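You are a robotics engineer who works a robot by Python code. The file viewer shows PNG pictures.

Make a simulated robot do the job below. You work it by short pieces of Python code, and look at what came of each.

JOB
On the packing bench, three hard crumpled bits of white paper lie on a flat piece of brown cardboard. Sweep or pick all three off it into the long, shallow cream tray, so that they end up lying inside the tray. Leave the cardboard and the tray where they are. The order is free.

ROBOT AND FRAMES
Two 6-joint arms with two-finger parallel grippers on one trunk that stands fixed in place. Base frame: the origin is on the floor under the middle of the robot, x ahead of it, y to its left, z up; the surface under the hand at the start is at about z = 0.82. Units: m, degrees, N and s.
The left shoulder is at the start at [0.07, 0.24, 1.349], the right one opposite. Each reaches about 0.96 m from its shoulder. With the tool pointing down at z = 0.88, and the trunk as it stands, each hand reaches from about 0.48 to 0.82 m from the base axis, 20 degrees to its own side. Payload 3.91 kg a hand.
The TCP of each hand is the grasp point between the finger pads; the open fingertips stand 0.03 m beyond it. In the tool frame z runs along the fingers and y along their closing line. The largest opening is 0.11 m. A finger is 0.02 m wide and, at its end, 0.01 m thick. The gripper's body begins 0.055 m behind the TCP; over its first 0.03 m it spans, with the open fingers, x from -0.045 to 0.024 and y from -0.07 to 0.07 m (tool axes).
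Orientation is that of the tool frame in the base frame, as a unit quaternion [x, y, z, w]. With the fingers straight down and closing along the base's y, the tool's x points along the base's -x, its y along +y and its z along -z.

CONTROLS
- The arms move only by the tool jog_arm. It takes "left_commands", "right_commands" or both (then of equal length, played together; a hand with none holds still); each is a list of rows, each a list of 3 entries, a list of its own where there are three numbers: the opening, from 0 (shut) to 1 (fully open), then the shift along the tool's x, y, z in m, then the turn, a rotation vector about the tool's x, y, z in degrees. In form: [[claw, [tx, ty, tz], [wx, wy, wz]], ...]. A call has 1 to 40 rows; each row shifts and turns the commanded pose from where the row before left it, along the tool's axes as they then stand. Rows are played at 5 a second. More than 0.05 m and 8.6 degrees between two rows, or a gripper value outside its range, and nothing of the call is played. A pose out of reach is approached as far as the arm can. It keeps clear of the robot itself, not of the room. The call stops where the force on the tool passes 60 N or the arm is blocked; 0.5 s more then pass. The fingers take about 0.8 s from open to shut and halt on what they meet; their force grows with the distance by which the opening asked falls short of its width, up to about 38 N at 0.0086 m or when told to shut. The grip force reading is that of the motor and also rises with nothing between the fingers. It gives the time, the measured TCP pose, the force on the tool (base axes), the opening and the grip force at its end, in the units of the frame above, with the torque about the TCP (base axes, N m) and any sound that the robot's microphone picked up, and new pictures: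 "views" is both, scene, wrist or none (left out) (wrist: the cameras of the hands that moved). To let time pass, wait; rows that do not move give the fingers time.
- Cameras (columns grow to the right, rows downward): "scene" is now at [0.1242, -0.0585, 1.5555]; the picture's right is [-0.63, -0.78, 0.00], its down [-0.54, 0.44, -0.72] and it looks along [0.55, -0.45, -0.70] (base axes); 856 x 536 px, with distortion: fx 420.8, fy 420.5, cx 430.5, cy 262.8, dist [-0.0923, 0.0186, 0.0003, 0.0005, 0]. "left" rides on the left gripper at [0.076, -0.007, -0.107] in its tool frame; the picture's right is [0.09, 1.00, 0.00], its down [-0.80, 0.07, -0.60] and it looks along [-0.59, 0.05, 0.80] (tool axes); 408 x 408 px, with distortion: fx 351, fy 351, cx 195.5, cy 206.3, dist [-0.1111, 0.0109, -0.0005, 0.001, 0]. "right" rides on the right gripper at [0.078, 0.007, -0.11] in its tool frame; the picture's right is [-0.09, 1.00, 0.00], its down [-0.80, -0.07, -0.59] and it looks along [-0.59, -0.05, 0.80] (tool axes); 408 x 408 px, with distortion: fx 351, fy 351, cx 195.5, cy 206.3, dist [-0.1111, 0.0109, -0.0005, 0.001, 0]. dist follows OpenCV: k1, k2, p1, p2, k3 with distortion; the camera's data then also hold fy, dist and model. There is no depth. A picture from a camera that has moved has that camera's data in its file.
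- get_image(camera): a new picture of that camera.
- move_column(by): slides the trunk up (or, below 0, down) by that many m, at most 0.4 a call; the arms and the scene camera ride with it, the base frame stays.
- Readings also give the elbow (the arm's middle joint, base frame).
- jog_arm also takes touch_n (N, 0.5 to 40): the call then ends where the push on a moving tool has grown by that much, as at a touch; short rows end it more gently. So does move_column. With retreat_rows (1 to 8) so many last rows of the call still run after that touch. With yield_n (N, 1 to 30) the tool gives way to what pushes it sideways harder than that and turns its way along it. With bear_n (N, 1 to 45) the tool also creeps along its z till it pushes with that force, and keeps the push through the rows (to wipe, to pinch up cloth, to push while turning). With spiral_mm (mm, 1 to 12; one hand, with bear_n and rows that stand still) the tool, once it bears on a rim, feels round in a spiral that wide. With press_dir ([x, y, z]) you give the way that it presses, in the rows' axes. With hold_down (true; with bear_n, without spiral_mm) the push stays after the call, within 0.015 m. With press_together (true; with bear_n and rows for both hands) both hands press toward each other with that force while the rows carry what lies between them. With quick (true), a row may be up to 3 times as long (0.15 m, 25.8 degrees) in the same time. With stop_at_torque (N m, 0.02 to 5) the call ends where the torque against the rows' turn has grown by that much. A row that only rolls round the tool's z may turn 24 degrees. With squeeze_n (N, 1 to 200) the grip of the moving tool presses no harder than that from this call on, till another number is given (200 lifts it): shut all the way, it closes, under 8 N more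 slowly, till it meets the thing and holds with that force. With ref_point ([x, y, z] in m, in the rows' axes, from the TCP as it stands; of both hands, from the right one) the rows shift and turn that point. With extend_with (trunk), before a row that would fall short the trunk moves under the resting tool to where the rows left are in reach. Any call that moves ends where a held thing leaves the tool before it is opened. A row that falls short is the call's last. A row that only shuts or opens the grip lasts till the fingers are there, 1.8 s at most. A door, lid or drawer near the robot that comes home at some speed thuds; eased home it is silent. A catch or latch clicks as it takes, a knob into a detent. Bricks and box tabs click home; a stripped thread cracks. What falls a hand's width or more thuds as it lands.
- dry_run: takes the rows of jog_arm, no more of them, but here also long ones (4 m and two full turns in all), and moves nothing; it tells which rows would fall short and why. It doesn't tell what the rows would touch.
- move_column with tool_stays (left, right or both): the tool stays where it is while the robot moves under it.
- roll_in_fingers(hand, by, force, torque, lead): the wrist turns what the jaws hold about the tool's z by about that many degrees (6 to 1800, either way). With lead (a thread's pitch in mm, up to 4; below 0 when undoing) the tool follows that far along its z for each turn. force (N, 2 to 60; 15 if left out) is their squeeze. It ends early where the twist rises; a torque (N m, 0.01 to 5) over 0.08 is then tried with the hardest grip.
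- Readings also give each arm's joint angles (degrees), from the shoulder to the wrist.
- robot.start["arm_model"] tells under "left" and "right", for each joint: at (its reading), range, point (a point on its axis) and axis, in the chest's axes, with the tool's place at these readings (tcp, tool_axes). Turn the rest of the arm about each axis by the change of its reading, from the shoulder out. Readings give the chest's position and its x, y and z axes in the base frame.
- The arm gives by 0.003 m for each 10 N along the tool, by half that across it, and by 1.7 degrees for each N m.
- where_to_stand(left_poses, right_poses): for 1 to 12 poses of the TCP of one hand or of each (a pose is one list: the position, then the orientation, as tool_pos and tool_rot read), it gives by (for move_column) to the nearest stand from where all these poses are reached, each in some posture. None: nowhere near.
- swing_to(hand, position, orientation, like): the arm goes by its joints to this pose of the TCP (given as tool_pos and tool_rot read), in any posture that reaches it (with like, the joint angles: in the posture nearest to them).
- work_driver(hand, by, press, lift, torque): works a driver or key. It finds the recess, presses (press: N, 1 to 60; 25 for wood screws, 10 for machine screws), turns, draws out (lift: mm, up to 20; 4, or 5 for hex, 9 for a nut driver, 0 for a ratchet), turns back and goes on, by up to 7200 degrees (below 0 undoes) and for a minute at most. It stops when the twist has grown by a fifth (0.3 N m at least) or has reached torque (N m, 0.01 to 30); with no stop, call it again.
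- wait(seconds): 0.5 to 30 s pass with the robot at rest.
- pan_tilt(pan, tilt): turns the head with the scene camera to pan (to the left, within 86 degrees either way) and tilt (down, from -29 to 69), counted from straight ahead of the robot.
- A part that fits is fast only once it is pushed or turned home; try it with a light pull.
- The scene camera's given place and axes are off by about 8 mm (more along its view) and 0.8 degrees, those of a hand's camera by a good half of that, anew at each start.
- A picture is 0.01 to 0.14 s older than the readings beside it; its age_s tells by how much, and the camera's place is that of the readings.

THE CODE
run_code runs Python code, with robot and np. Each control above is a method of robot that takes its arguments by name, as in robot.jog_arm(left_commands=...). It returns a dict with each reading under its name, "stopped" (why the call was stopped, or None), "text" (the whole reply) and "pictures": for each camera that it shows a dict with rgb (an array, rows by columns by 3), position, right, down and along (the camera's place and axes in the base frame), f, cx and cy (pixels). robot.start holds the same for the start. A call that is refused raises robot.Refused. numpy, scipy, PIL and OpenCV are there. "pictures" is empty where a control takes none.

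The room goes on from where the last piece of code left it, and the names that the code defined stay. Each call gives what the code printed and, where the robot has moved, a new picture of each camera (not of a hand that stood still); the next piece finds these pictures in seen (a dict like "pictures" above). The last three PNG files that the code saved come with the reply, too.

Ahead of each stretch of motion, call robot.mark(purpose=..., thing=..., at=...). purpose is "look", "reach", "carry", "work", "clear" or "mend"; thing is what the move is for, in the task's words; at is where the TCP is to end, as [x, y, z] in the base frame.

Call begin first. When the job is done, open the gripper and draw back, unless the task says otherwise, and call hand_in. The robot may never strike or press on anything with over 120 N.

Request:
begin()

```text
The code runs in /workdir/runs/start0.
time_s: 0.0
left_tool_pos: [0.7235, 0.2397, 0.9295]
left_tool_rot: [0.0, 1.0, 0.001, -0.002]
left_contact_force: [-0.6, 0.9, -0.7]
left_torque: [-0.03, 0.01, 0.01]
left_grip_width: 0.11
left_gripper_force: 0.0
left_joint angles: [43.2, 0.0, 0.0, 59.3, 0.0, -102.3, 0.0]
left_elbow: [0.3675, 0.2408, 1.0641]
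right_tool_pos: [0.3943, -0.4336, 1.0677]
right_tool_rot: [0.0, 1.0, 0.0, 0.0]
right_contact_force: [0.1, 0.6, 0.3]
right_torque: [-0.03, -0.05, -0.02]
right_grip_width: 0.1101
right_gripper_force: 0.2
right_joint angles: [-31.0, 115.2, 0.0, 126.4, 89.0, -50.8, 43.9]
right_elbow: [0.1758, -0.6112, 1.4864]
trunk travel left (down, up): [-0.844, 0.096]
chest position: [0.004, -0.0008, 1.3478]
chest axes: [[1.0, 0.0, -0.0031], [0.0, 1.0, 0.0013], [0.0031, -0.0013, 1.0]]
head pan, tilt: [-39.1, 44.1]
at 0 s; pictures: scene, right, left
```

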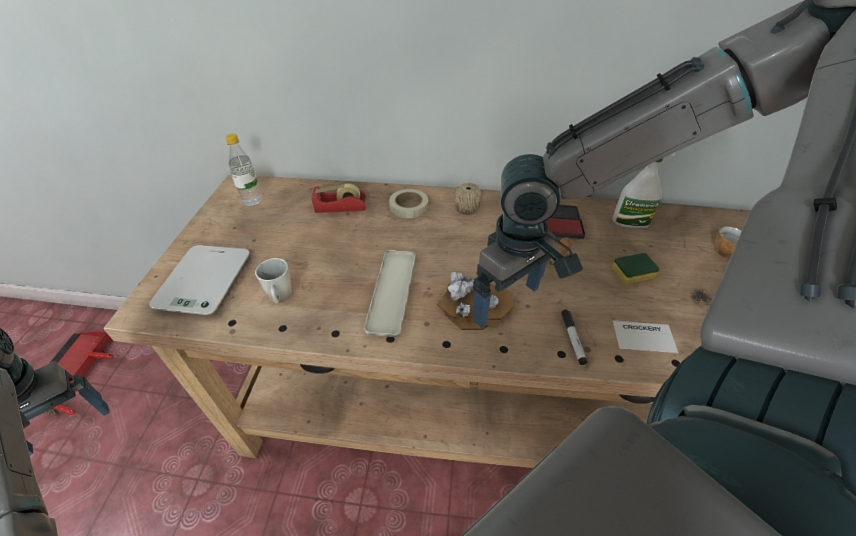

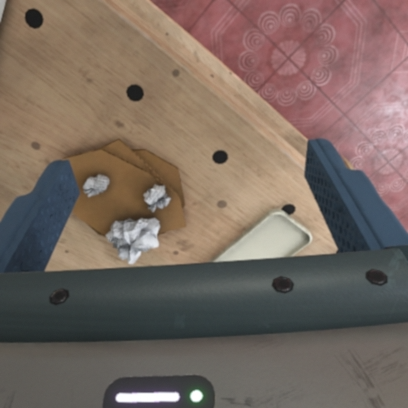

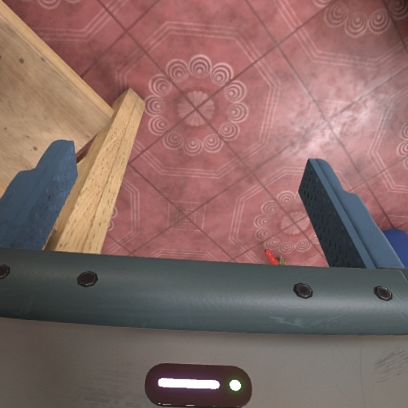

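```python
import cv2, pickle
from PIL import Image
from scipy.spatial.transform import Rotation as R
print(robot.start.keys())
P=robot.start['pictures']
for k,v in P.items():
    print(k,{a:(b if a!='rgb' else b.shape) for a,b in v.items()})
print(robot.start['arm_model'])
def crop(p,box,s,name):
    im=Image.fromarray(np.asarray(p['rgb']).astype(np.uint8)).crop(box)
    im=im.resize((im.width*s,im.height*s),Image.BICUBIC); im.save(name)
crop(P['scene'],(340,220,560,360),5,'a.png')
crop(P['right'],(0,0,408,300),3,'b.png')
```

```text
dict_keys(['stopped', 'text', 'time_s', 'left_tool_pos', 'left_tool_rot', 'left_contact_force', 'left_torque', 'left_grip_width', 'left_gripper_force', 'left_joint angles', 'left_elbow', 'right_tool_pos', 'right_tool_rot', 'right_contact_force', 'right_torque', 'right_grip_width', 'right_gripper_force', 'right_joint angles', 'right_elbow', 'trunk travel left (down, up)', 'chest position', 'chest axes', 'head pan, tilt', 'pictures', 'arm_model'])
scene {'position': array([ 0.1242, -0.0585,  1.5555]), 'right': array([-0.631 , -0.7758,  0.0009]), 'down': array([-0.5423,  0.4403, -0.7156]), 'along': array([ 0.5547, -0.4521, -0.6985]), 'f': 420.8, 'cx': 430.5, 'cy': 262.8, 'fy': 420.5, 'dist': array([-0.0923,  0.0186,  0.0003,  0.0005,  0.    ]), 'model': 'radial', 'age_s': 0.122, 'rgb': (536, 856, 3)}
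right {'position': array([ 0.3195, -0.4279,  1.1782]), 'right': array([0.0888, 0.996 , 0.0023]), 'down': array([ 0.8017, -0.0729,  0.5933]), 'along': array([ 0.5911, -0.0508, -0.805 ]), 'f': 351.0, 'cx': 195.5, 'cy': 206.3, 'fy': 351.0, 'dist': array([-0.1111,  0.0109, -0.0005,  0.001 ,  0.    ]), 'model': 'radial', 'age_s': 0.127, 'rgb': (408, 408, 3)}
left {'position': array([0.6487, 0.2309, 1.0369]), 'right': array([-0.0862,  0.9963, -0.0019]), 'down': array([0.8001, 0.0704, 0.5958]), 'along': array([ 0.5937,  0.0498, -0.8032]), 'f': 351.0, 'cx': 195.5, 'cy': 206.3, 'fy': 351.0, 'dist': array([-0.1111,  0.0109, -0.0005,  0.001 ,  0.    ]), 'model': 'radial', 'age_s': 0.1, 'rgb': (408, 408, 3)}
{'left': {'at': [43.16, 0.03, 0.0, 59.27, 0.03, -102.31, -0.01], 'range': [[-66.0, 170.0], [-23.0, 147.0], [0.0, 0.0], [2.0, 144.0], [-164.0, 164.0], [-115.0, 115.0], [-172.0, 172.0]], 'point': [[0.0659, 0.1675, 0.0007], [0.0659, 0.2417, 0.0006], [0.1503, 0.2416, -0.0889], [0.3618, 0.2415, -0.2839], [0.4786, 0.2416, -0.2783], [0.7175, 0.2417, -0.2249], [0.7178, 0.2416, -0.2798]], 'axis': [[0.0, -1.0, 0.0013], [0.7273, 0.0009, 0.6863], [0.0, 0.0, 0.0], [0.0003, -1.0, 0.0009], [-0.9759, -0.0005, -0.2182], [0.0002, -1.0, 0.0014], [-0.0051, 0.0014, 1.0]], 'slides': [False, False, False, False, False, False, False], 'tcp': [0.7185, 0.2414, -0.4148], 'tool_axes': [[-1.0, 0.0, -0.0051], [0.0, 1.0, -0.0014], [0.0051, -0.0014, -1.0]]}, 'right': {'at': [-30.98, 115.2, 0.0, 126.42, 89.0, -50.81, 43.9], 'range': [[-66.0, 170.0], [-23.0, 147.0], [0.0, 0.0], [2.0, 144.0], [-164.0, 164.0], [-115.0, 115.0], [-172.0, 172.0]], 'point': [[0.0659, -0.1641, 0.0011], [0.0659, -0.2383, 0.0012], [0.0927, -0.3495, 0.0463], [0.1725, -0.6091, 0.1414], [0.2509, -0.5619, 0.0687], [0.3884, -0.4305, -0.0855],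 [0.3887, -0.4306, -0.1405]], 'axis': [[0.0, -1.0, 0.0013], [-0.859, 0.0007, 0.5121], [0.0, 0.0, 0.0], [0.4633, 0.4268, 0.7766], [0.5617, 0.5364, -0.6299], [0.6934, -0.7205, 0.0048], [0.0052, -0.0017, -1.0]], 'slides': [False, False, False, False, False, False, False], 'tcp': [0.3894, -0.4309, -0.2755], 'tool_axes': [[-1.0, 0.0, -0.0052], [0.0, 1.0, -0.0017], [0.0052, -0.0017, -1.0]]}}
at 0 s; pictures: a.png, b.png
```

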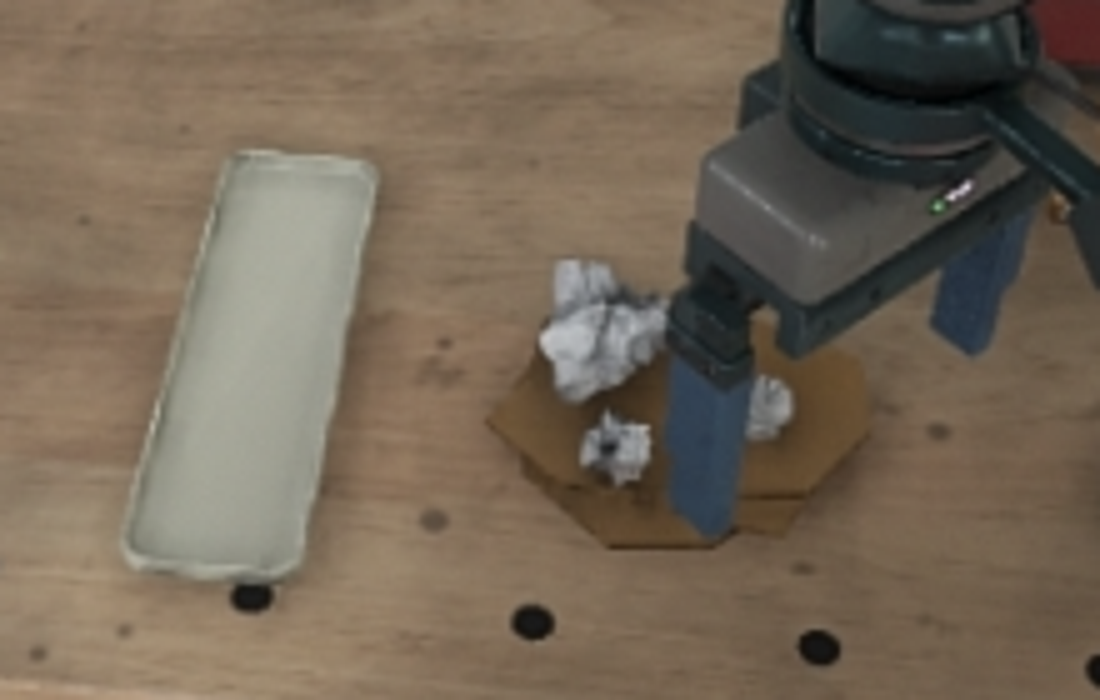

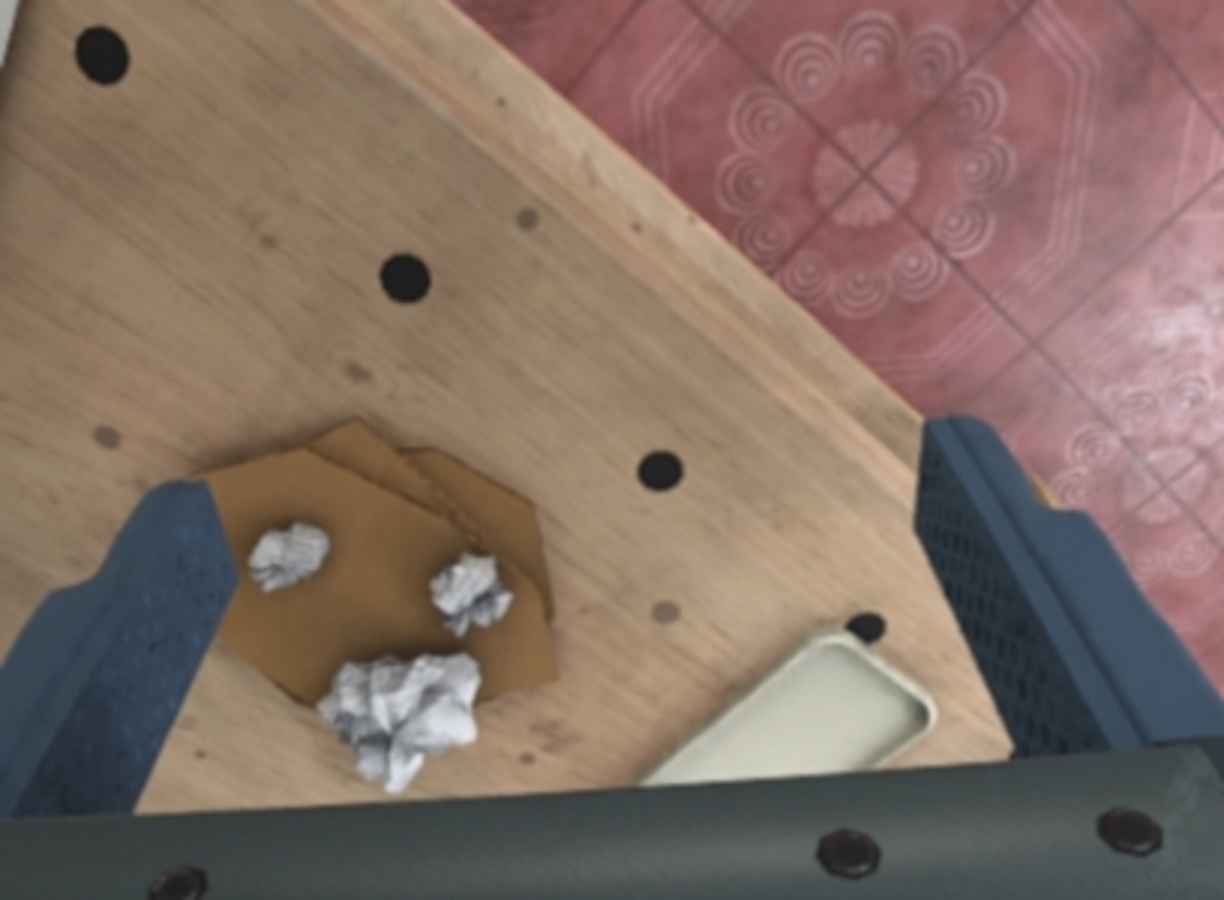

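```python
def ray(p,uv):
    K=np.array([[p['f'],0,p['cx']],[0,p.get('fy',p['f']),p['cy']],[0,0,1]])
    x=cv2.undistortPoints(np.array([[uv]],float),K,np.array(p['dist']))[0,0]
    d=x[0]*np.array(p['right'])+x[1]*np.array(p['down'])+np.array(p['along'])
    return np.array(p['position']),d/np.linalg.norm(d)
def onz(p,uv,z):
    o,d=ray(p,uv); return o+d*(z-o[2])/d[2]
def tri(*obs):
    A=np.zeros((3,3));b=np.zeros(3);rs=[ray(p,uv) for p,uv in obs]
    for o,d in rs:
        M=np.eye(3)-np.outer(d,d);A+=M;b+=M@o
    X=np.linalg.solve(A,b)
    return X,[np.linalg.norm(np.cross(X-o,d)) for o,d in rs]
def proj(p,X):
    K=np.array([[p['f'],0,p['cx']],[0,p.get('fy',p['f']),p['cy']],[0,0,1]])
    X=np.atleast_2d(X)-np.array(p['position'])
    C=X@np.array([p['right'],p['down'],p['along']]).T
    return cv2.projectPoints(C,np.zeros(3),np.zeros(3),K,np.array(p['dist']))[0][:,0]
np.set_printoptions(precision=4,suppress=True)
S=lambda x,y:(340+(x+.5)/5-.5,220+(y+.5)/5-.5)
H=lambda x,y:((x+.5)/3-.5,(y+.5)/3-.5)
pairs={'h1':(S(251,597),H(865,627)),'h2':(S(533,622),H(660,470)),'h3':(S(819,648),H(405,278)),'h4':((561.5,354),H(102,55)),
'knot':(S(433,520),H(665,611)),'knot2':(S(938,431),H(106,436)),'cbL':(S(486,420),H(556,680)),'cb2':(S(608,547),H(533,505)),
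'A':(S(617,450),H(471,592)),'B':(S(762,407),H(289,556)),'C':(S(600,335),H(402,712)),'trayc':(S(296,575),H(835,630)),'trayc2':(S(126,560),H(935,715))}
for k,(a,b) in pairs.items():
    X,e=tri((P['scene'],a),(P['right'],b)); print(k,X,np.round(e,4),onz(P['scene'],a,.82),onz(P['right'],b,.82))
for a in [S(232,152),S(378,162),S(300,580),S(120,566)]:
    print(onz(P['scene'],a,.835))
crop(P['right'],(60,130,200,275),7,'b.png')
crop(P['scene'],(430,260,520,340),11,'a.png')
```

```text
h1 [ 0.5988 -0.3289  0.8073] [0.0065 0.0065] [ 0.5833 -0.3218  0.82  ] [ 0.5971 -0.3326  0.82  ]
h2 [ 0.5144 -0.4157  0.8043] [0.0071 0.0071] [ 0.4985 -0.4063  0.82  ] [ 0.5139 -0.4165  0.82  ]
h3 [ 0.433  -0.5076  0.789 ] [0.0073 0.0073] [ 0.4132 -0.4898  0.82  ] [ 0.4308 -0.5003  0.82  ]
h4 [ 0.3487 -0.6145  0.7576] [0.0051 0.0051] [ 0.3277 -0.5744  0.82  ] [ 0.3478 -0.5838  0.82  ]
knot [ 0.5815 -0.4161  0.8081] [0.0067 0.0067] [ 0.5667 -0.4073  0.82  ] [ 0.5808 -0.4177  0.82  ]
knot2 [ 0.4847 -0.6441  0.7866] [0.008 0.008] [ 0.4607 -0.617   0.82  ] [ 0.4786 -0.6268  0.82  ]
cbL [ 0.6016 -0.4641  0.8241] [0.0074 0.0074] [ 0.596  -0.4617  0.82  ] [ 0.6141 -0.4673  0.82  ]
cb2 [ 0.5235 -0.467   0.8066] [0.0079 0.0079] [ 0.5076 -0.4568  0.82  ] [ 0.5249 -0.4668  0.82  ]
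A [ 0.5459 -0.4924  0.8334] [0.0075 0.0075] [ 0.5452 -0.4961  0.82  ] [ 0.5638 -0.4974  0.82  ]
B [ 0.524  -0.5615  0.8312] [0.0073 0.0073] [ 0.5219 -0.5649  0.82  ] [ 0.5393 -0.569   0.82  ]
C [ 0.5926 -0.5254  0.8482] [0.0081 0.0081] [ 0.6023 -0.5371  0.82  ] [ 0.6266 -0.539   0.82  ]
trayc [ 0.5872 -0.3455  0.8222] [0.0069 0.0069] [ 0.5806 -0.3434  0.82  ] [ 0.5975 -0.3454  0.82  ]
trayc2 [ 0.6435 -0.2952  0.8174] [0.0076 0.0076] [ 0.6329 -0.291   0.82  ] [ 0.6511 -0.2964  0.82  ]
[ 0.8035 -0.4666  0.835 ]
[ 0.7509 -0.5195  0.835 ]
[ 0.5681 -0.3374  0.835 ]
[ 0.6215 -0.2825  0.835 ]
at 0 s; pictures: b.png, a.png
```

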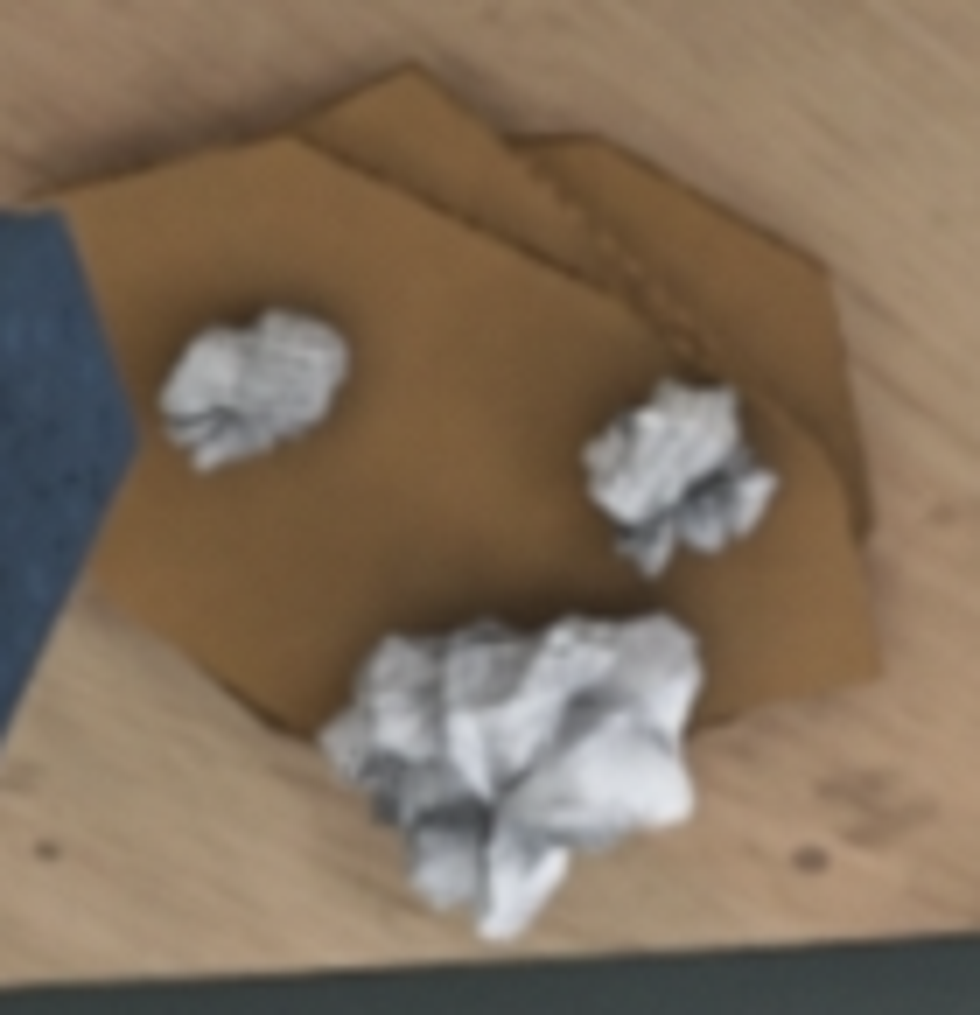

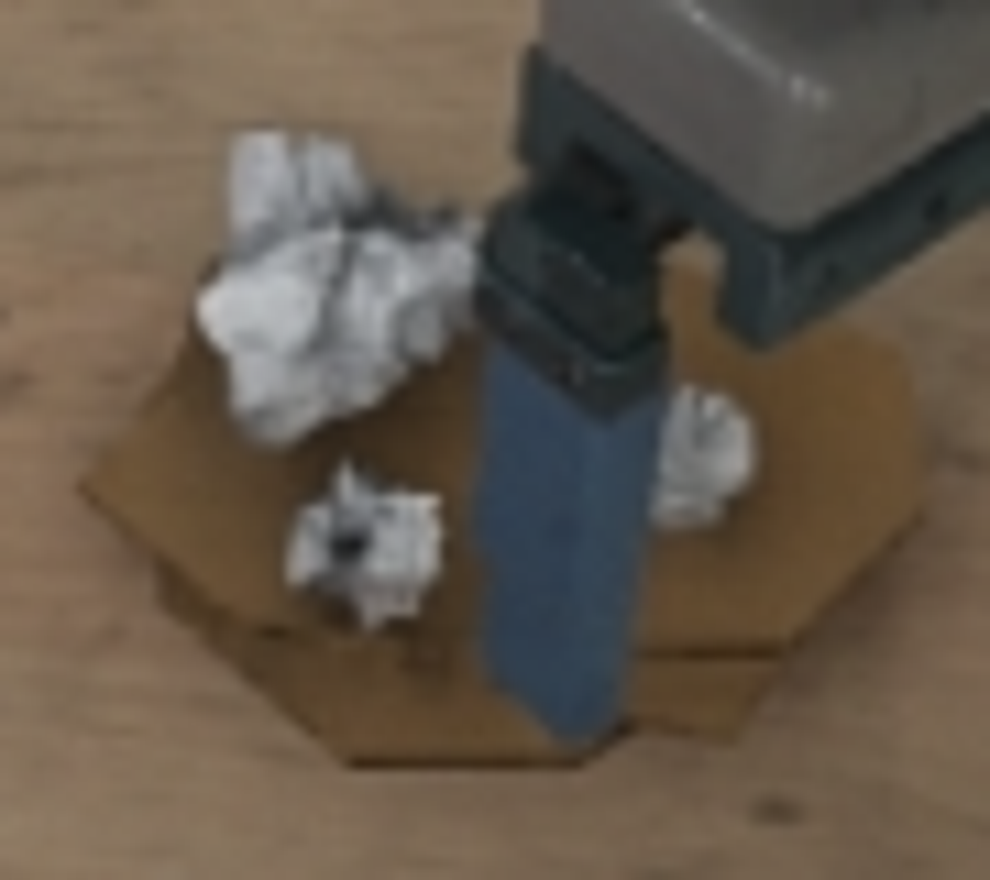

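```python
from scipy.interpolate import PchipInterpolator
state={'r':robot.start}
R0=R.from_quat([0,1,0,0])
def ori(yaw): return R.from_euler('z',yaw,degrees=True)*R0
def cur():
    r=state['r']; return np.array(r['right_tool_pos']),R.from_quat(r['right_tool_rot'])
def yaw_of(Q):
    y=Q.apply([0,1,0]); return np.degrees(np.arctan2(-y[0],y[1]))
def rows_from(poses):
    p,Q=cur(); rows=[]
    for pp,QQ,g in poses:
        rows.append([float(np.clip(g,0,1)),Q.inv().apply(pp-p).tolist(),(Q.inv()*QQ).as_rotvec(degrees=True).tolist()]); p,Q=pp,QQ
    return rows
def line(pt,yaw,g,n,g0=None):
    p,Q=cur(); pt=np.array(pt); dq=(ori(yaw)*Q.inv()).as_rotvec(); out=[]
    for i in range(1,n+1):
        t=i/n; s=.5*t+.5*(3*t*t-2*t**3)
        out.append((p+(pt-p)*s,R.from_rotvec(dq*s)*Q,g if g0 is None else g0+(g-g0)*t))
    return out
def go(poses,**k):
    r=robot.jog_arm(right_commands=rows_from(poses),**k); state['r']=r; print(r['text']); return r
for pt,yaw in [((.60,-.527,.865),0),((.72,-.43,.87),45),((.66,-.37,.86),45),((.62,-.33,.86),45),((.527,-.563,.86),45),((.527,-.563,.86),110),((.527,-.563,.86),-70)]:
    print(pt,yaw,robot.dry_run(right_commands=rows_from(line(pt,yaw,1,20)))['text'])
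robot.mark(purpose='reach',thing='big crumpled bit of paper',at=[.56,-.513,.96])
r=go(line((.56,-.513,.96),0,1,8))
```

```text
(0.6, -0.527, 0.865) 0 right hand would fall short: row 13, 14, 15, 16, 17, 18, 19, 20 (row 13: joint 1 at its end (1 is at the shoulder); short by 0.014 m and 0.0 degrees; another posture of the arm reaches the last pose; with extend_with the robot looks for a place from which the rows are in reach)
(0.72, -0.43, 0.87) 45 right hand would fall short: row 9, 10, 11, 12, 13, 14, 15, 16, 17, 18, 19, 20 (row 9: joint 2 at its end (1 is at the shoulder); short by 0.022 m and 2.0 degrees; another posture of the arm reaches the last pose; with extend_with the robot looks for a place from which the rows are in reach)
(0.66, -0.37, 0.86) 45 right hand would fall short: row 8, 9, 10, 11, 12, 13, 14, 15, 16, 17, 18, 19, 20 (row 8: joint 2 at its end (1 is at the shoulder); short by 0.006 m and 1.0 degrees; another posture of the arm reaches the last pose; with extend_with the robot looks for a place from which the rows are in reach)
(0.62, -0.33, 0.86) 45 right hand would fall short: row 8, 9, 10, 11, 12, 13, 14, 15, 16, 17, 18, 19, 20 (row 8: joint 2 at its end (1 is at the shoulder); short by 0.01 m and 1.0 degrees; another posture of the arm reaches the last pose; with extend_with the robot looks for a place from which the rows are in reach)
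(0.527, -0.563, 0.86) 45 right hand would fall short: row 14, 15, 16, 17, 18, 19, 20 (row 14: joint 1 at its end (1 is at the shoulder); short by 0.011 m and 2.0 degrees; another posture of the arm reaches the last pose; with extend_with the robot looks for a place from which the rows are in reach)
(0.527, -0.563, 0.86) 110 right hand would fall short: row 14, 15, 16, 17, 18, 19, 20 (row 14: joint 1 at its end (1 is at the shoulder); short by 0.011 m and 4.0 degrees; another posture of the arm reaches the last pose; with extend_with the robot looks for a place from which the rows are in reach)
(0.527, -0.563, 0.86) -70 right hand would fall short: row 14, 15, 16, 17, 18, 19, 20 (row 14: joint 1 at its end (1 is at the shoulder); short by 0.011 m and 3.0 degrees; another posture of the arm reaches the last pose; with extend_with the robot looks for a place from which the rows are in reach)
time_s: 3.0
left_tool_pos: [0.7234, 0.2396, 0.9295]
left_tool_rot: [0.0, 1.0, 0.001, -0.002]
left_contact_force: [-0.5, 0.1, 1.1]
left_torque: [0.02, 0.01, 0.0]
left_grip_width: 0.11
left_gripper_force: 0.0
left_joint angles: [43.1, 0.0, 0.0, 59.5, -0.1, -102.5, 0.0]
left_elbow: [0.3675, 0.2408, 1.0641]
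right_tool_pos: [0.5593, -0.5136, 0.9642]
right_tool_rot: [0.0, 1.0, 0.001, -0.001]
right_contact_force: [0.7, -0.6, 0.1]
right_torque: [-0.02, -0.01, 0.0]
right_grip_width: 0.1101
right_gripper_force: 0.0
right_joint angles: [-65.2, 142.9, 0.0, 86.4, 147.2, -27.6, -4.8]
right_elbow: [0.3755, -0.4906, 1.4677]
right joints allow a turn about the tool's z of: [170.0, -160.0]
trunk travel left (down, up): [-0.844, 0.096]
chest position: [0.0051, -0.0022, 1.3468]
chest axes: [[1.0, 0.0, -0.0035], [0.0, 1.0, 0.0011], [0.0035, -0.0011, 1.0]]
head pan, tilt: [-39.1, 44.1]
at 3 s; pictures: scene, right
```

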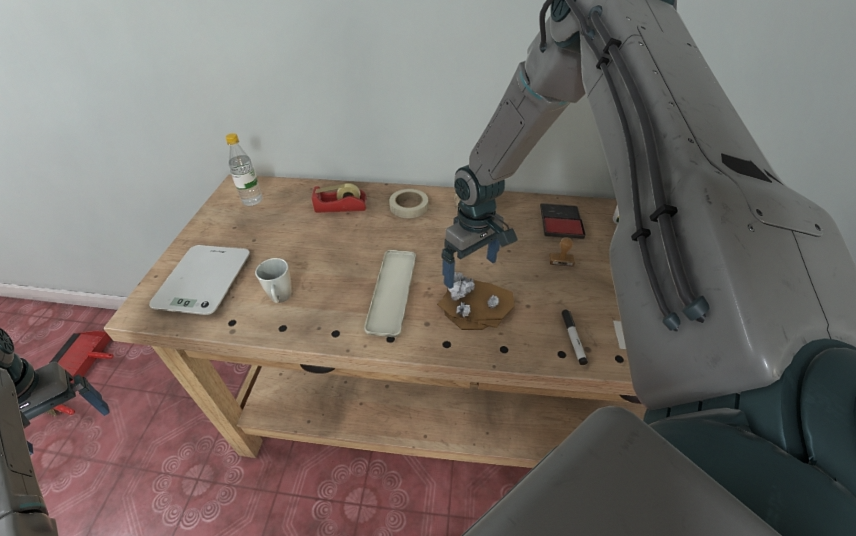

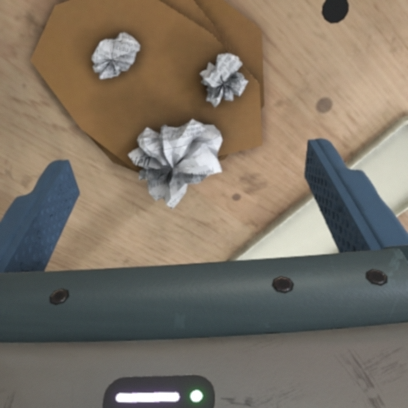

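```python
P1=dict(seen)
from scipy.optimize import least_squares
M=robot.start['arm_model']['right']
def fk(q,dz=0,allp=False):
    r=state['r']; cp=np.array(r['chest position'])+[0,0,dz]; CA=np.array(r['chest axes']).T
    Rm=np.eye(3);t=np.zeros(3);pts=[]
    for i in range(7):
        a=np.array(M['axis'][i]);p=np.array(M['point'][i]);pts.append(cp+CA@(Rm@p+t))
        if np.linalg.norm(a)<.5: continue
        Ri=R.from_rotvec(a/np.linalg.norm(a)*np.radians(q[i]-M['at'][i])).as_matrix()
        t=t+Rm@(p-Ri@p);Rm=Rm@Ri
    pos=cp+CA@(Rm@np.array(M['tcp'])+t);Q=R.from_matrix(CA@Rm@np.array(M['tool_axes']).T)
    return (pos,Q,pts) if allp else (pos,Q)
q0=np.array(state['r']['right_joint angles']);print(fk(q0)[0],cur()[0])
idx=[0,1,3,4,5,6];rng=np.array(M['range'])
def ik(p,Q,qi,dz=0,bound=True):
    def f(x):
        q=np.zeros(7);q[idx]=x;a,b=fk(q,dz);return np.r_[a-p,.3*(b*Q.inv()).as_rotvec()]
    kw=dict(bounds=(rng[idx,0],rng[idx,1])) if bound else {}
    s=least_squares(f,np.clip(np.array(qi)[idx],rng[idx,0]+.01,rng[idx,1]-.01),gtol=1e-12,**kw)
    q=np.zeros(7);q[idx]=s.x;return q,np.linalg.norm(s.fun)
T=[((.56,-.513,.964),0),((.60,-.527,.865),0),((.60,-.527,.92),0),((.72,-.43,.87),45),((.72,-.43,.92),45),((.66,-.37,.86),45),((.62,-.33,.86),45),((.527,-.563,.86),45)]
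rs=np.random.default_rng(0)
for p,y in T:
    sols=[]
    for k in range(14):
        q,e=ik(np.array(p),ori(y),rs.uniform(rng[:,0],rng[:,1]))
        if e<1e-3 and not any(np.abs(q-s).max()<3 for s in sols): sols.append(q)
    print(p,y)
    for s in sols: print('   ',np.round(s),fk(s,allp=True)[2][3])
for dz in [-.1,-.15,-.2,-.25,-.3]:
    print(dz)
    for p,y in T:
        q,e=ik(np.array(p),ori(y),q0,dz);print('   ',np.round(q),round(e,4))
crop(P1['right'],(20,0,280,220),4,'b.png')
crop(P1['scene'],(430,260,520,340),11,'a.png')
```

```text
[ 0.5577 -0.5134  0.9656] [ 0.5593 -0.5136  0.9642]
(0.56, -0.513, 0.964) 0
    [  23.   37.    0.   86.   36. -109.   -3.] [ 0.2155 -0.4853  1.0514]
    [-66. 143.   0.  86. 148. -28.  -5.] [ 0.379  -0.4853  1.4646]
(0.6, -0.527, 0.865) 0
    [ 27.  30.   0.  66.  26. -95. -12.] [ 0.2494 -0.4444  1.0391]
    [  27.   30.    0.   66. -154.   95.  168.] [ 0.2494 -0.4444  1.0391]
(0.6, -0.527, 0.92) 0
    [  28.   32.    0.   72. -151.  102.  170.] [ 0.2512 -0.4581  1.0497]
    [  28.   32.    0.   72.   29. -102.  -10.] [ 0.2512 -0.4582  1.0498]
(0.72, -0.43, 0.87) 45
    [ 46.  16.   0.  41.  11. -89. -57.] [ 0.3689 -0.3526  1.0883]
(0.72, -0.43, 0.92) 45
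    [ 46.  17.   0.  49.  12. -96. -56.] [ 0.3672 -0.3583  1.0889]
(0.66, -0.37, 0.86) 45
    [ 33.  13.   0.  65.  11. -98. -51.] [ 0.3026 -0.3318  1.0211]
(0.62, -0.33, 0.86) 45
    [  26.   10.    0.   76.    9. -102.  -47.] [ 0.2645 -0.3119  0.9925]
(0.527, -0.563, 0.86) 45
    [ 15.  39.   0.  76.  37. -94. -54.] [ 0.1727 -0.496   1.0428]
-0.1
    [-51. 140.   0.  91. 139. -38.   1.] 0.0
    [-66. 145.   0.  81. 154. -31. -10.] 0.019
    [-62. 144.   0.  80. 153. -37. -10.] 0.0
    [-64. 147.   0.  81. 164. -26. -62.] 0.1264
    [-60. 147.   0.  81. 164. -31. -62.] 0.1156
    [-62. 147.   0.  92. 164. -19. -60.] 0.1232
    [-60. 147.   0. 100. 164. -14. -59.] 0.1256
    [-64. 135.   0.  86. 140. -29. -51.] 0.0
-0.15
    [-44. 139.   0.  93. 137. -44.   3.] 0.0
    [-63. 145.   0.  80. 153. -36. -10.] 0.0
    [-55. 143.   0.  82. 149. -41.  -7.] 0.0
    [-60. 147.   0.  81. 164. -31. -62.] 0.1156
    [-56. 147.   0.  80. 164. -35. -61.] 0.1083
    [-57. 147.   0.  92. 164. -24. -60.] 0.1135
    [-55. 147.   0. 102. 156. -18. -51.] 0.1166
    [-56. 132.   0.  89. 133. -35. -46.] 0.0
-0.2
    [-38. 138.   0.  93. 137. -50.   3.] 0.0
    [-56. 143.   0.  82. 149. -41.  -7.] 0.0
    [-49. 143.   0.  83. 147. -46.  -6.] 0.0
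    [-56. 147.   0.  80. 164. -35. -61.] 0.1083
    [-52. 147.   0.  80. 164. -40. -61.] 0.1044
    [-52. 147.   0.  94. 160. -28. -55.] 0.107
    [-49. 147.   0. 103. 152. -23. -46.] 0.1101
    [-47. 130.   0.  92. 129. -42. -43.] 0.0
-0.25
    [-33. 139.   0.  92. 138. -55.   2.] 0.0
    [-50. 143.   0.  83. 147. -46.  -6.] 0.0
    [-43. 142.   0.  84. 146. -52.  -5.] 0.0
    [-52. 147.   0.  80. 164. -40. -61.] 0.1044
    [-47. 147.   0.  80. 163. -45. -59.] 0.1036
    [-47. 147.   0.  95. 157. -33. -52.] 0.1031
    [-43. 147.   0. 104. 151. -28. -44.] 0.1062
    [-40. 128.   0.  93. 126. -48. -42.] 0.0
-0.3
    [-28. 140.   0.  91. 140. -61.   1.] 0.0
    [-44. 142.   0.  84. 146. -51.  -5.] 0.0
    [-39. 143.   0.  83. 146. -57.  -5.] 0.0
    [-47. 147.   0.  80. 163. -45. -59.] 0.1036
    [-43. 147.   0.  79. 162. -49. -58.] 0.1053
    [-41. 147.   0.  95. 156. -37. -50.] 0.1018
    [-37. 147.   0. 104. 151. -33. -43.] 0.1049
    [-33. 128.   0.  93. 126. -55. -42.] 0.0
at 3 s; pictures: b.png, a.png
```

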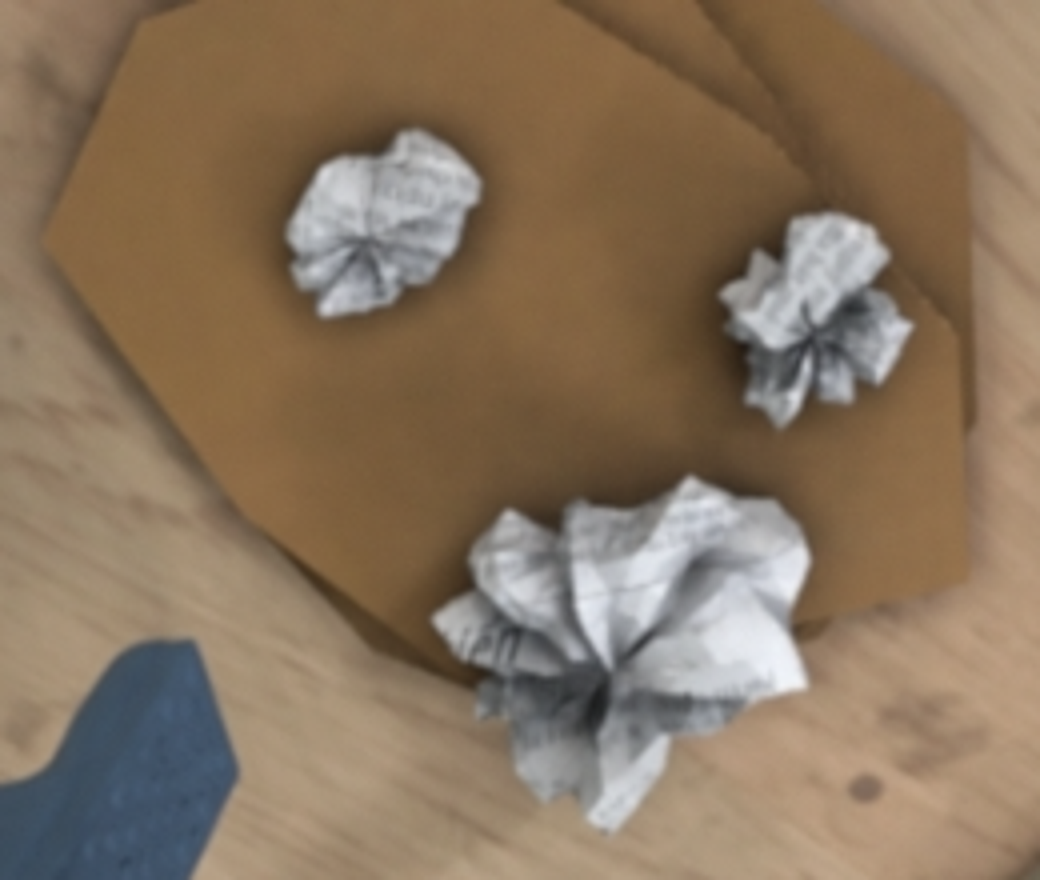

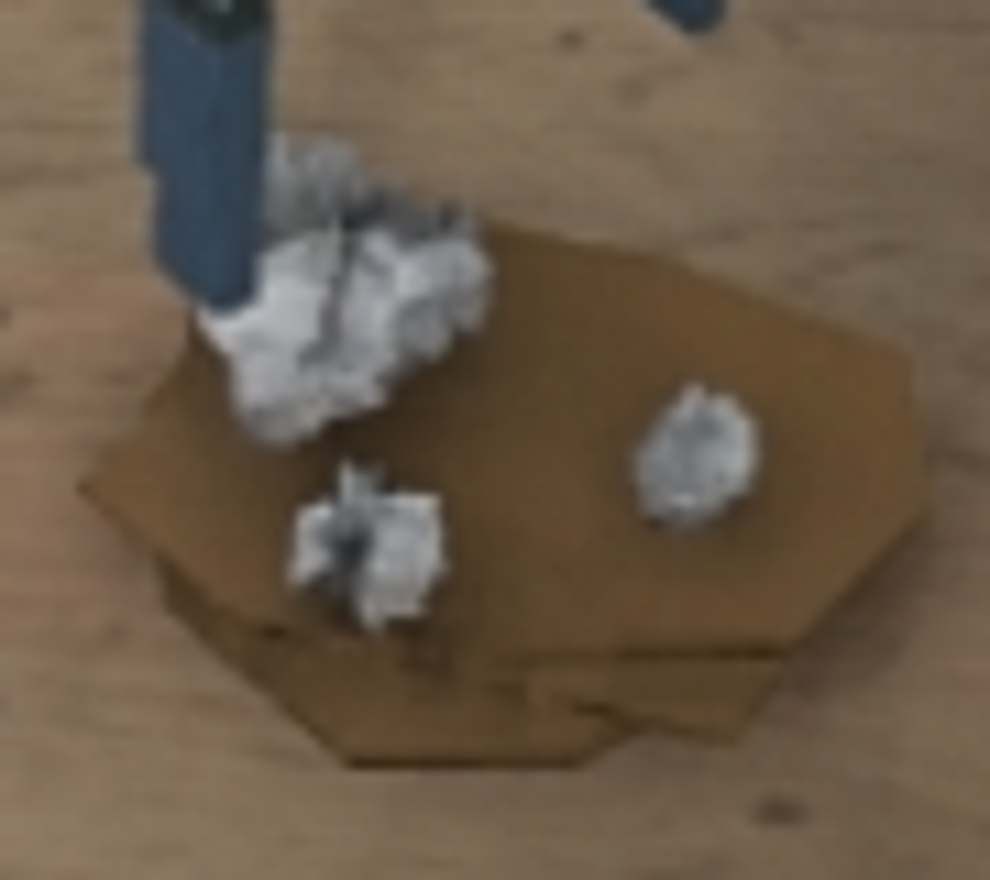

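```python
H1=lambda x,y:(20+(x+.5)/4-.5,(y+.5)/4-.5)
H0=lambda x,y:(60+(x+.5)/7-.5,130+(y+.5)/7-.5)
pr={'h2':(H(660,470),(335,9)),'knot':(H(665,611),(324,104.5)),'knot3':(H0(810,859),H1(864,788)),'knot4':(H0(47,850),None),'cbL':(H0(880,676),H1(968,580)),
'A':(H0(680,475),H1(815,318)),'Atip':(H0(652,575),H1(780,428)),'Ar':(H0(777,482),H1(913,326)),'B':(H0(255,388),H1(385,222)),'Btip':(H0(200,468),H1(322,317)),'C':(H0(512,775),H1(620,652)),'Ctip':(H0(497,940),H1(607,832)),'Cl':(H0(322,742),H1(432,620)),'Cr':(H0(692,815),H1(806,686)),'Cmid':(H0(497,808),H1(612,672))}
for k,(a,b) in pr.items():
    if b is None: continue
    X,e=tri((P['right'],a),(P1['right'],b));print(k,X,np.round(e,4))
for tgt in [(.58,-.52,.98),(.59,-.525,1.0),(.57,-.52,.96)]:
    q1,e=ik(np.array(tgt),ori(0),[23,37,0,86,36,-109,-3]);print(tgt,np.round(q1),e)
    for t in np.linspace(0,1,11):
        p,Q,pts=fk(q0+(q1-q0)*t,allp=True);print('  ',round(t,1),p,Q.apply([0,0,1]),pts[3],pts[5])
for n,uv in [('spray',(634,222)),('wall1',(500,191)),('wall2',(740,210)),('stamp',(562,262)),('sponge',(636,272))]:
    print(n,onz(P['scene'],uv,.82))
```

```text
h2 [ 0.5168 -0.416   0.8154] [0.0005 0.0005]
knot [ 0.5841 -0.4173  0.8161] [0.0005 0.0005]
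knot3 [ 0.6653 -0.4868  0.8146] [0.0002 0.0002]
cbL [ 0.6102 -0.4662  0.8248] [0.0003 0.0003]
A [ 0.5532 -0.4942  0.8365] [0. 0.]
Atip [ 0.57   -0.5013  0.8417] [0. 0.]
Ar [ 0.5558 -0.4779  0.837 ] [0. 0.]
B [ 0.5315 -0.5637  0.8328] [0.0002 0.0002]
Btip [ 0.5454 -0.577   0.8347] [0. 0.]
C [ 0.6075 -0.5328  0.8483] [0.0003 0.0003]
Ctip [ 0.6393 -0.5396  0.8588] [0.0007 0.0007]
Cl [ 0.5986 -0.5663  0.8462] [0.0003 0.0003]
Cr [ 0.6129 -0.4998  0.8562] [0.0001 0.0001]
Cmid [ 0.605  -0.5333  0.8596] [0.0003 0.0003]
(0.58, -0.52, 0.98) [  27.   36.    0.   82.   34. -110.   -5.] 3.6638557332245635e-16
   0.0 [ 0.5577 -0.5134  0.9656] [ 0.0023  0.0005 -1.    ] [ 0.3763 -0.4878  1.4664] [ 0.5572 -0.5134  1.1556]
   0.1 [ 0.5385 -0.5788  1.0153] [ 0.0152 -0.0054 -0.9999] [ 0.3105 -0.5443  1.4849] [ 0.5356 -0.5777  1.2052]
   0.2 [ 0.5082 -0.6331  1.0461] [ 0.0244 -0.0113 -0.9996] [ 0.2408 -0.5902  1.4795] [ 0.5036 -0.6309  1.236 ]
   0.3 [ 0.4749 -0.674   1.0569] [ 0.0298 -0.0157 -0.9994] [ 0.1755 -0.6239  1.4505] [ 0.4693 -0.6709  1.2468]
   0.4 [ 0.4467 -0.6997  1.0496] [ 0.0315 -0.0175 -0.9994] [ 0.1226 -0.6442  1.4009] [ 0.4408 -0.6963  1.2395]
   0.5 [ 0.4303 -0.7091  1.0288] [ 0.0299 -0.0163 -0.9994] [ 0.0883 -0.6505  1.3364] [ 0.4246 -0.7059  1.2187]
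   0.6 [ 0.4301 -0.7018  1.0015] [ 0.0258 -0.0124 -0.9996] [ 0.0767 -0.6425  1.2644] [ 0.4252 -0.6993  1.1914]
   0.7 [ 0.4478 -0.6779  0.9754] [ 0.0198 -0.007  -0.9998] [ 0.0889 -0.6204  1.193 ] [ 0.444  -0.6765  1.1654]
   0.8 [ 0.482  -0.6386  0.9588] [ 0.0128 -0.0018 -0.9999] [ 0.1234 -0.5851  1.1307] [ 0.4795 -0.6381  1.1488]
   0.9 [ 0.5283 -0.5852  0.9587] [ 0.0059  0.0012 -1.    ] [ 0.1756 -0.5378  1.0844] [ 0.5272 -0.5854  1.1487]
   1.0 [ 0.58 -0.52  0.98] [ 0. -0. -1.] [ 0.2391 -0.4801  1.0596] [ 0.58   -0.5199  1.17  ]
(0.59, -0.525, 1.0) [  30.   36.    0.   81.   33. -112.   -6.] 2.4727681967228464e-13
   0.0 [ 0.5577 -0.5134  0.9656] [ 0.0023  0.0005 -1.    ] [ 0.3763 -0.4878  1.4664] [ 0.5572 -0.5134  1.1556]
   0.1 [ 0.5403 -0.5797  1.018 ] [ 0.0186 -0.0071 -0.9998] [ 0.3098 -0.5442  1.4861] [ 0.5368 -0.5783  1.208 ]
   0.2 [ 0.511  -0.6351  1.0513] [ 0.0304 -0.015  -0.9994] [ 0.2395 -0.5901  1.4813] [ 0.5052 -0.6322  1.2412]
   0.3 [ 0.4782 -0.6772  1.064 ] [ 0.0375 -0.0212 -0.9991] [ 0.174  -0.6238  1.4522] [ 0.4711 -0.6731  1.2539]
   0.4 [ 0.4504 -0.704   1.0581] [ 0.0401 -0.0241 -0.9989] [ 0.1216 -0.6442  1.4021] [ 0.4428 -0.6994  1.2479]
   0.5 [ 0.4345 -0.7144  1.0383] [ 0.0386 -0.0231 -0.999 ] [ 0.0887 -0.6505  1.3371] [ 0.4272 -0.7099  1.2282]
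   0.6 [ 0.4353 -0.7076  1.0119] [ 0.0337 -0.0185 -0.9993] [ 0.0792 -0.6425  1.2648] [ 0.4289 -0.704   1.2017]
   0.7 [ 0.4543 -0.6841  0.9871] [ 0.0264 -0.0117 -0.9996] [ 0.0944 -0.6205  1.194 ] [ 0.4493 -0.6818  1.177 ]
   0.8 [ 0.49   -0.6446  0.9723] [ 0.0175 -0.0046 -0.9998] [ 0.1321 -0.5853  1.1332] [ 0.4867 -0.6437  1.1623]
   0.9 [ 0.5377 -0.5909  0.975 ] [ 0.0083  0.0001 -1.    ] [ 0.1874 -0.538   1.0898] [ 0.5361 -0.5908  1.165 ]
   1.0 [ 0.59  -0.525  1.   ] [ 0. -0. -1.] [ 0.2534 -0.4804  1.0688] [ 0.59   -0.5249  1.19  ]
(0.57, -0.52, 0.96) [  24.   36.    0.   83.   34. -108.   -4.] 6.027803064298465e-16
   0.0 [ 0.5577 -0.5134  0.9656] [ 0.0023  0.0005 -1.    ] [ 0.3763 -0.4878  1.4664] [ 0.5572 -0.5134  1.1556]
   0.1 [ 0.5376 -0.5783  1.013 ] [ 0.0139 -0.0049 -0.9999] [ 0.3113 -0.5441  1.4838] [ 0.5349 -0.5773  1.203 ]
   0.2 [ 0.5068 -0.6321  1.0419] [ 0.022  -0.0101 -0.9997] [ 0.2423 -0.59    1.4781] [ 0.5026 -0.6301  1.2319]
   0.3 [ 0.4732 -0.6725  1.0514] [ 0.0266 -0.0138 -0.9995] [ 0.1773 -0.6237  1.4494] [ 0.4681 -0.6698  1.2413]
   0.4 [ 0.4444 -0.6978  1.0431] [ 0.028  -0.0152 -0.9995] [ 0.124  -0.6441  1.4006] [ 0.4391 -0.6949  1.233 ]
   0.5 [ 0.4271 -0.7071  1.0215] [ 0.0265 -0.014  -0.9996] [ 0.0884 -0.6505  1.337 ] [ 0.4221 -0.7043  1.2114]
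   0.6 [ 0.4255 -0.6998  0.9931] [ 0.0227 -0.0105 -0.9997] [ 0.0745 -0.6427  1.2654] [ 0.4212 -0.6977  1.183 ]
   0.7 [ 0.4415 -0.6762  0.9655] [ 0.0172 -0.0057 -0.9998] [ 0.0839 -0.6209  1.1938] [ 0.4382 -0.675   1.1555]
   0.8 [ 0.4739 -0.6373  0.9465] [ 0.011  -0.0012 -0.9999] [ 0.115  -0.5859  1.1301] [ 0.4718 -0.637   1.1365]
   0.9 [ 0.5189 -0.5845  0.943 ] [ 0.005   0.0013 -1.    ] [ 0.164  -0.539   1.0815] [ 0.5179 -0.5847  1.133 ]
   1.0 [ 0.57 -0.52  0.96] [ 0.  0. -1.] [ 0.2248 -0.4817  1.0531] [ 0.57   -0.5199  1.15  ]
spray [ 0.4722 -1.0899  0.82  ]
wall1 [ 0.8182 -0.8974  0.82  ]
wall2 [ 0.2932 -1.4121  0.82  ]
stamp [ 0.5009 -0.7947  0.82  ]
sponge [ 0.3589 -0.9128  0.82  ]
at 3 s; pictures: none, as the robot has not moved
```

```python
oC=[(432,620),(470,585),(475,550),(510,508),(560,532),(575,502),(650,505),(692,477),(735,497),(778,500),(810,550),(793,615),(806,686),(745,705),(670,738),(660,770),(607,832),(545,802),(515,765),(508,715),(478,716)]
oA=[(720,295),(755,250),(800,213),(835,212),(875,227),(890,260),(913,326),(880,385),(852,404),(780,428),(745,400),(728,335)]
oB=[(287,235),(328,157),(410,128),(450,148),(480,180),(478,205),(460,250),(432,280),(390,303),(322,317),(293,280)]
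for n,o,z in [('C',oC,.85),('A',oA,.838),('B',oB,.834)]:
    W=np.array([onz(P1['right'],H1(*a),z) for a in o])[:,:2]
    for y in range(-45,120,15):
        u=ori(y).apply([0,1,0])[:2];v=ori(y).apply([1,0,0])[:2];a=W@u;b=W@v
        print(n,y,round(np.ptp(a),4),round(np.ptp(b),4),u*(a.max()+a.min())/2+v*(b.max()+b.min())/2)
```

```text
C -45 0.0625 0.076 [ 0.6043 -0.5316]
C -30 0.0671 0.0768 [ 0.6066 -0.5326]
C -15 0.0689 0.0759 [ 0.609  -0.5333]
C 0 0.0679 0.0723 [ 0.6102 -0.5316]
C 15 0.0685 0.0693 [ 0.6073 -0.5283]
C 30 0.0716 0.0641 [ 0.6034 -0.5302]
C 45 0.076 0.0625 [ 0.6043 -0.5316]
C 60 0.0768 0.0671 [ 0.6066 -0.5326]
C 75 0.0759 0.0689 [ 0.609  -0.5333]
C 90 0.0723 0.0679 [ 0.6102 -0.5316]
C 105 0.0693 0.0685 [ 0.6073 -0.5283]
A -45 0.0311 0.0353 [ 0.5536 -0.4941]
A -30 0.0314 0.0368 [ 0.5537 -0.495 ]
A -15 0.0326 0.0371 [ 0.554  -0.4945]
A 0 0.0317 0.0358 [ 0.5535 -0.4938]
A 15 0.0306 0.0333 [ 0.5526 -0.4946]
A 30 0.0334 0.0318 [ 0.5534 -0.4948]
A 45 0.0353 0.0311 [ 0.5536 -0.4941]
A 60 0.0368 0.0314 [ 0.5537 -0.495 ]
A 75 0.0371 0.0326 [ 0.554  -0.4945]
A 90 0.0358 0.0317 [ 0.5535 -0.4938]
A 105 0.0333 0.0306 [ 0.5526 -0.4946]
B -45 0.0252 0.0362 [ 0.5324 -0.5648]
B -30 0.0274 0.0349 [ 0.5326 -0.5648]
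B -15 0.0309 0.0327 [ 0.5321 -0.5641]
B 0 0.0341 0.0282 [ 0.5314 -0.5636]
B 15 0.0361 0.0249 [ 0.5313 -0.564 ]
B 30 0.0361 0.025 [ 0.5313 -0.5646]
B 45 0.0362 0.0252 [ 0.5324 -0.5648]
B 60 0.0349 0.0274 [ 0.5326 -0.5648]
B 75 0.0327 0.0309 [ 0.5321 -0.5641]
B 90 0.0282 0.0341 [ 0.5314 -0.5636]
B 105 0.0249 0.0361 [ 0.5313 -0.564 ]
at 3 s; pictures: none, as the robot has not moved
```

```python
tgt=[.604,-.531,.965]
q1,e=ik(np.array(tgt),ori(35),[23,37,0,86,36,-109,-40]);print(q1,e)
print(min(fk(q0+(q1-q0)*t)[0][2] for t in np.linspace(0,1,21)))
robot.mark(purpose='reach',thing='big crumpled bit of paper',at=tgt)
try:
    r=robot.swing_to(hand='right',position=tgt,orientation=ori(35).as_quat().tolist(),like=q1.tolist());state['r']=r;print(r['text'])
except robot.Refused as ex: print('refused',ex)
```

```text
[  30.4303   33.6738    0.       74.787    30.1011 -107.4685  -43.7731] 3.171123075096375e-13
0.9421717704694529
time_s: 7.9
left_tool_pos: [0.7233, 0.2396, 0.9294]
left_tool_rot: [0.0, 1.0, 0.001, -0.002]
left_contact_force: [0.0, -0.8, -0.3]
left_torque: [0.01, 0.01, 0.03]
left_grip_width: 0.11
left_gripper_force: 0.1
left_joint angles: [43.1, 0.0, 0.0, 59.5, -0.1, -102.5, 0.0]
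left_elbow: [0.3675, 0.2408, 1.0641]
right_tool_pos: [0.6027, -0.5325, 0.9649]
right_tool_rot: [-0.298, 0.955, 0.003, 0.0]
right_contact_force: [-0.4, -1.5, 0.6]
right_torque: [0.0, 0.01, -0.01]
right_grip_width: 0.1101
right_gripper_force: 0.0
right_joint angles: [30.0, 34.2, 0.0, 75.7, 30.9, -107.7, -43.0]
right_elbow: [0.2559, -0.4702, 1.0647]
trunk travel left (down, up): [-0.844, 0.096]
chest position: [0.005, -0.0022, 1.3465]
chest axes: [[1.0, 0.0, -0.0034], [0.0, 1.0, 0.0011], [0.0034, -0.0011, 1.0]]
head pan, tilt: [-39.1, 44.1]
at 8 s; pictures: scene, right
```

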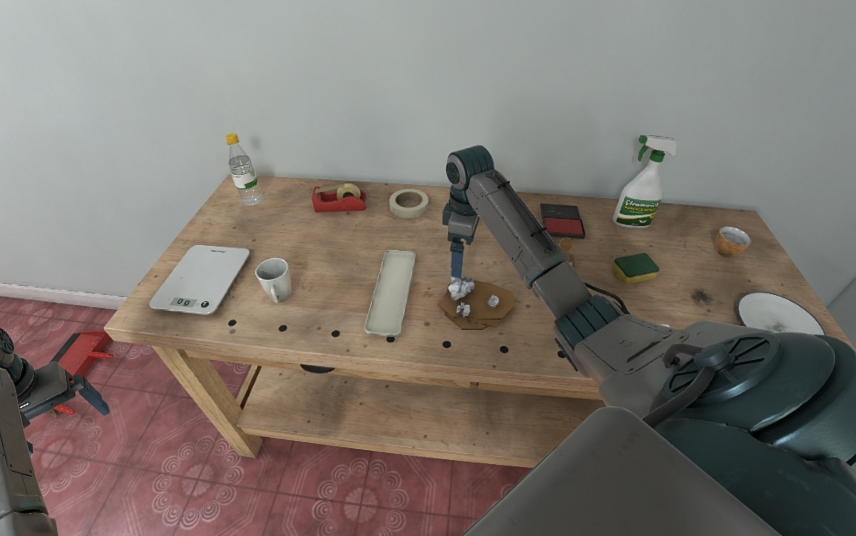

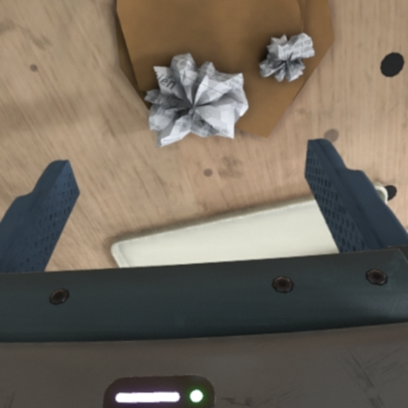

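```python
P2=dict(seen)
crop(P2['right'],(100,0,408,280),4,'b.png')
crop(P2['scene'],(345,240,435,350),9,'a.png')
crop(P1['right'],(220,90,408,280),5,'c.png')
```

```text
at 8 s; pictures: b.png, a.png, c.png
```

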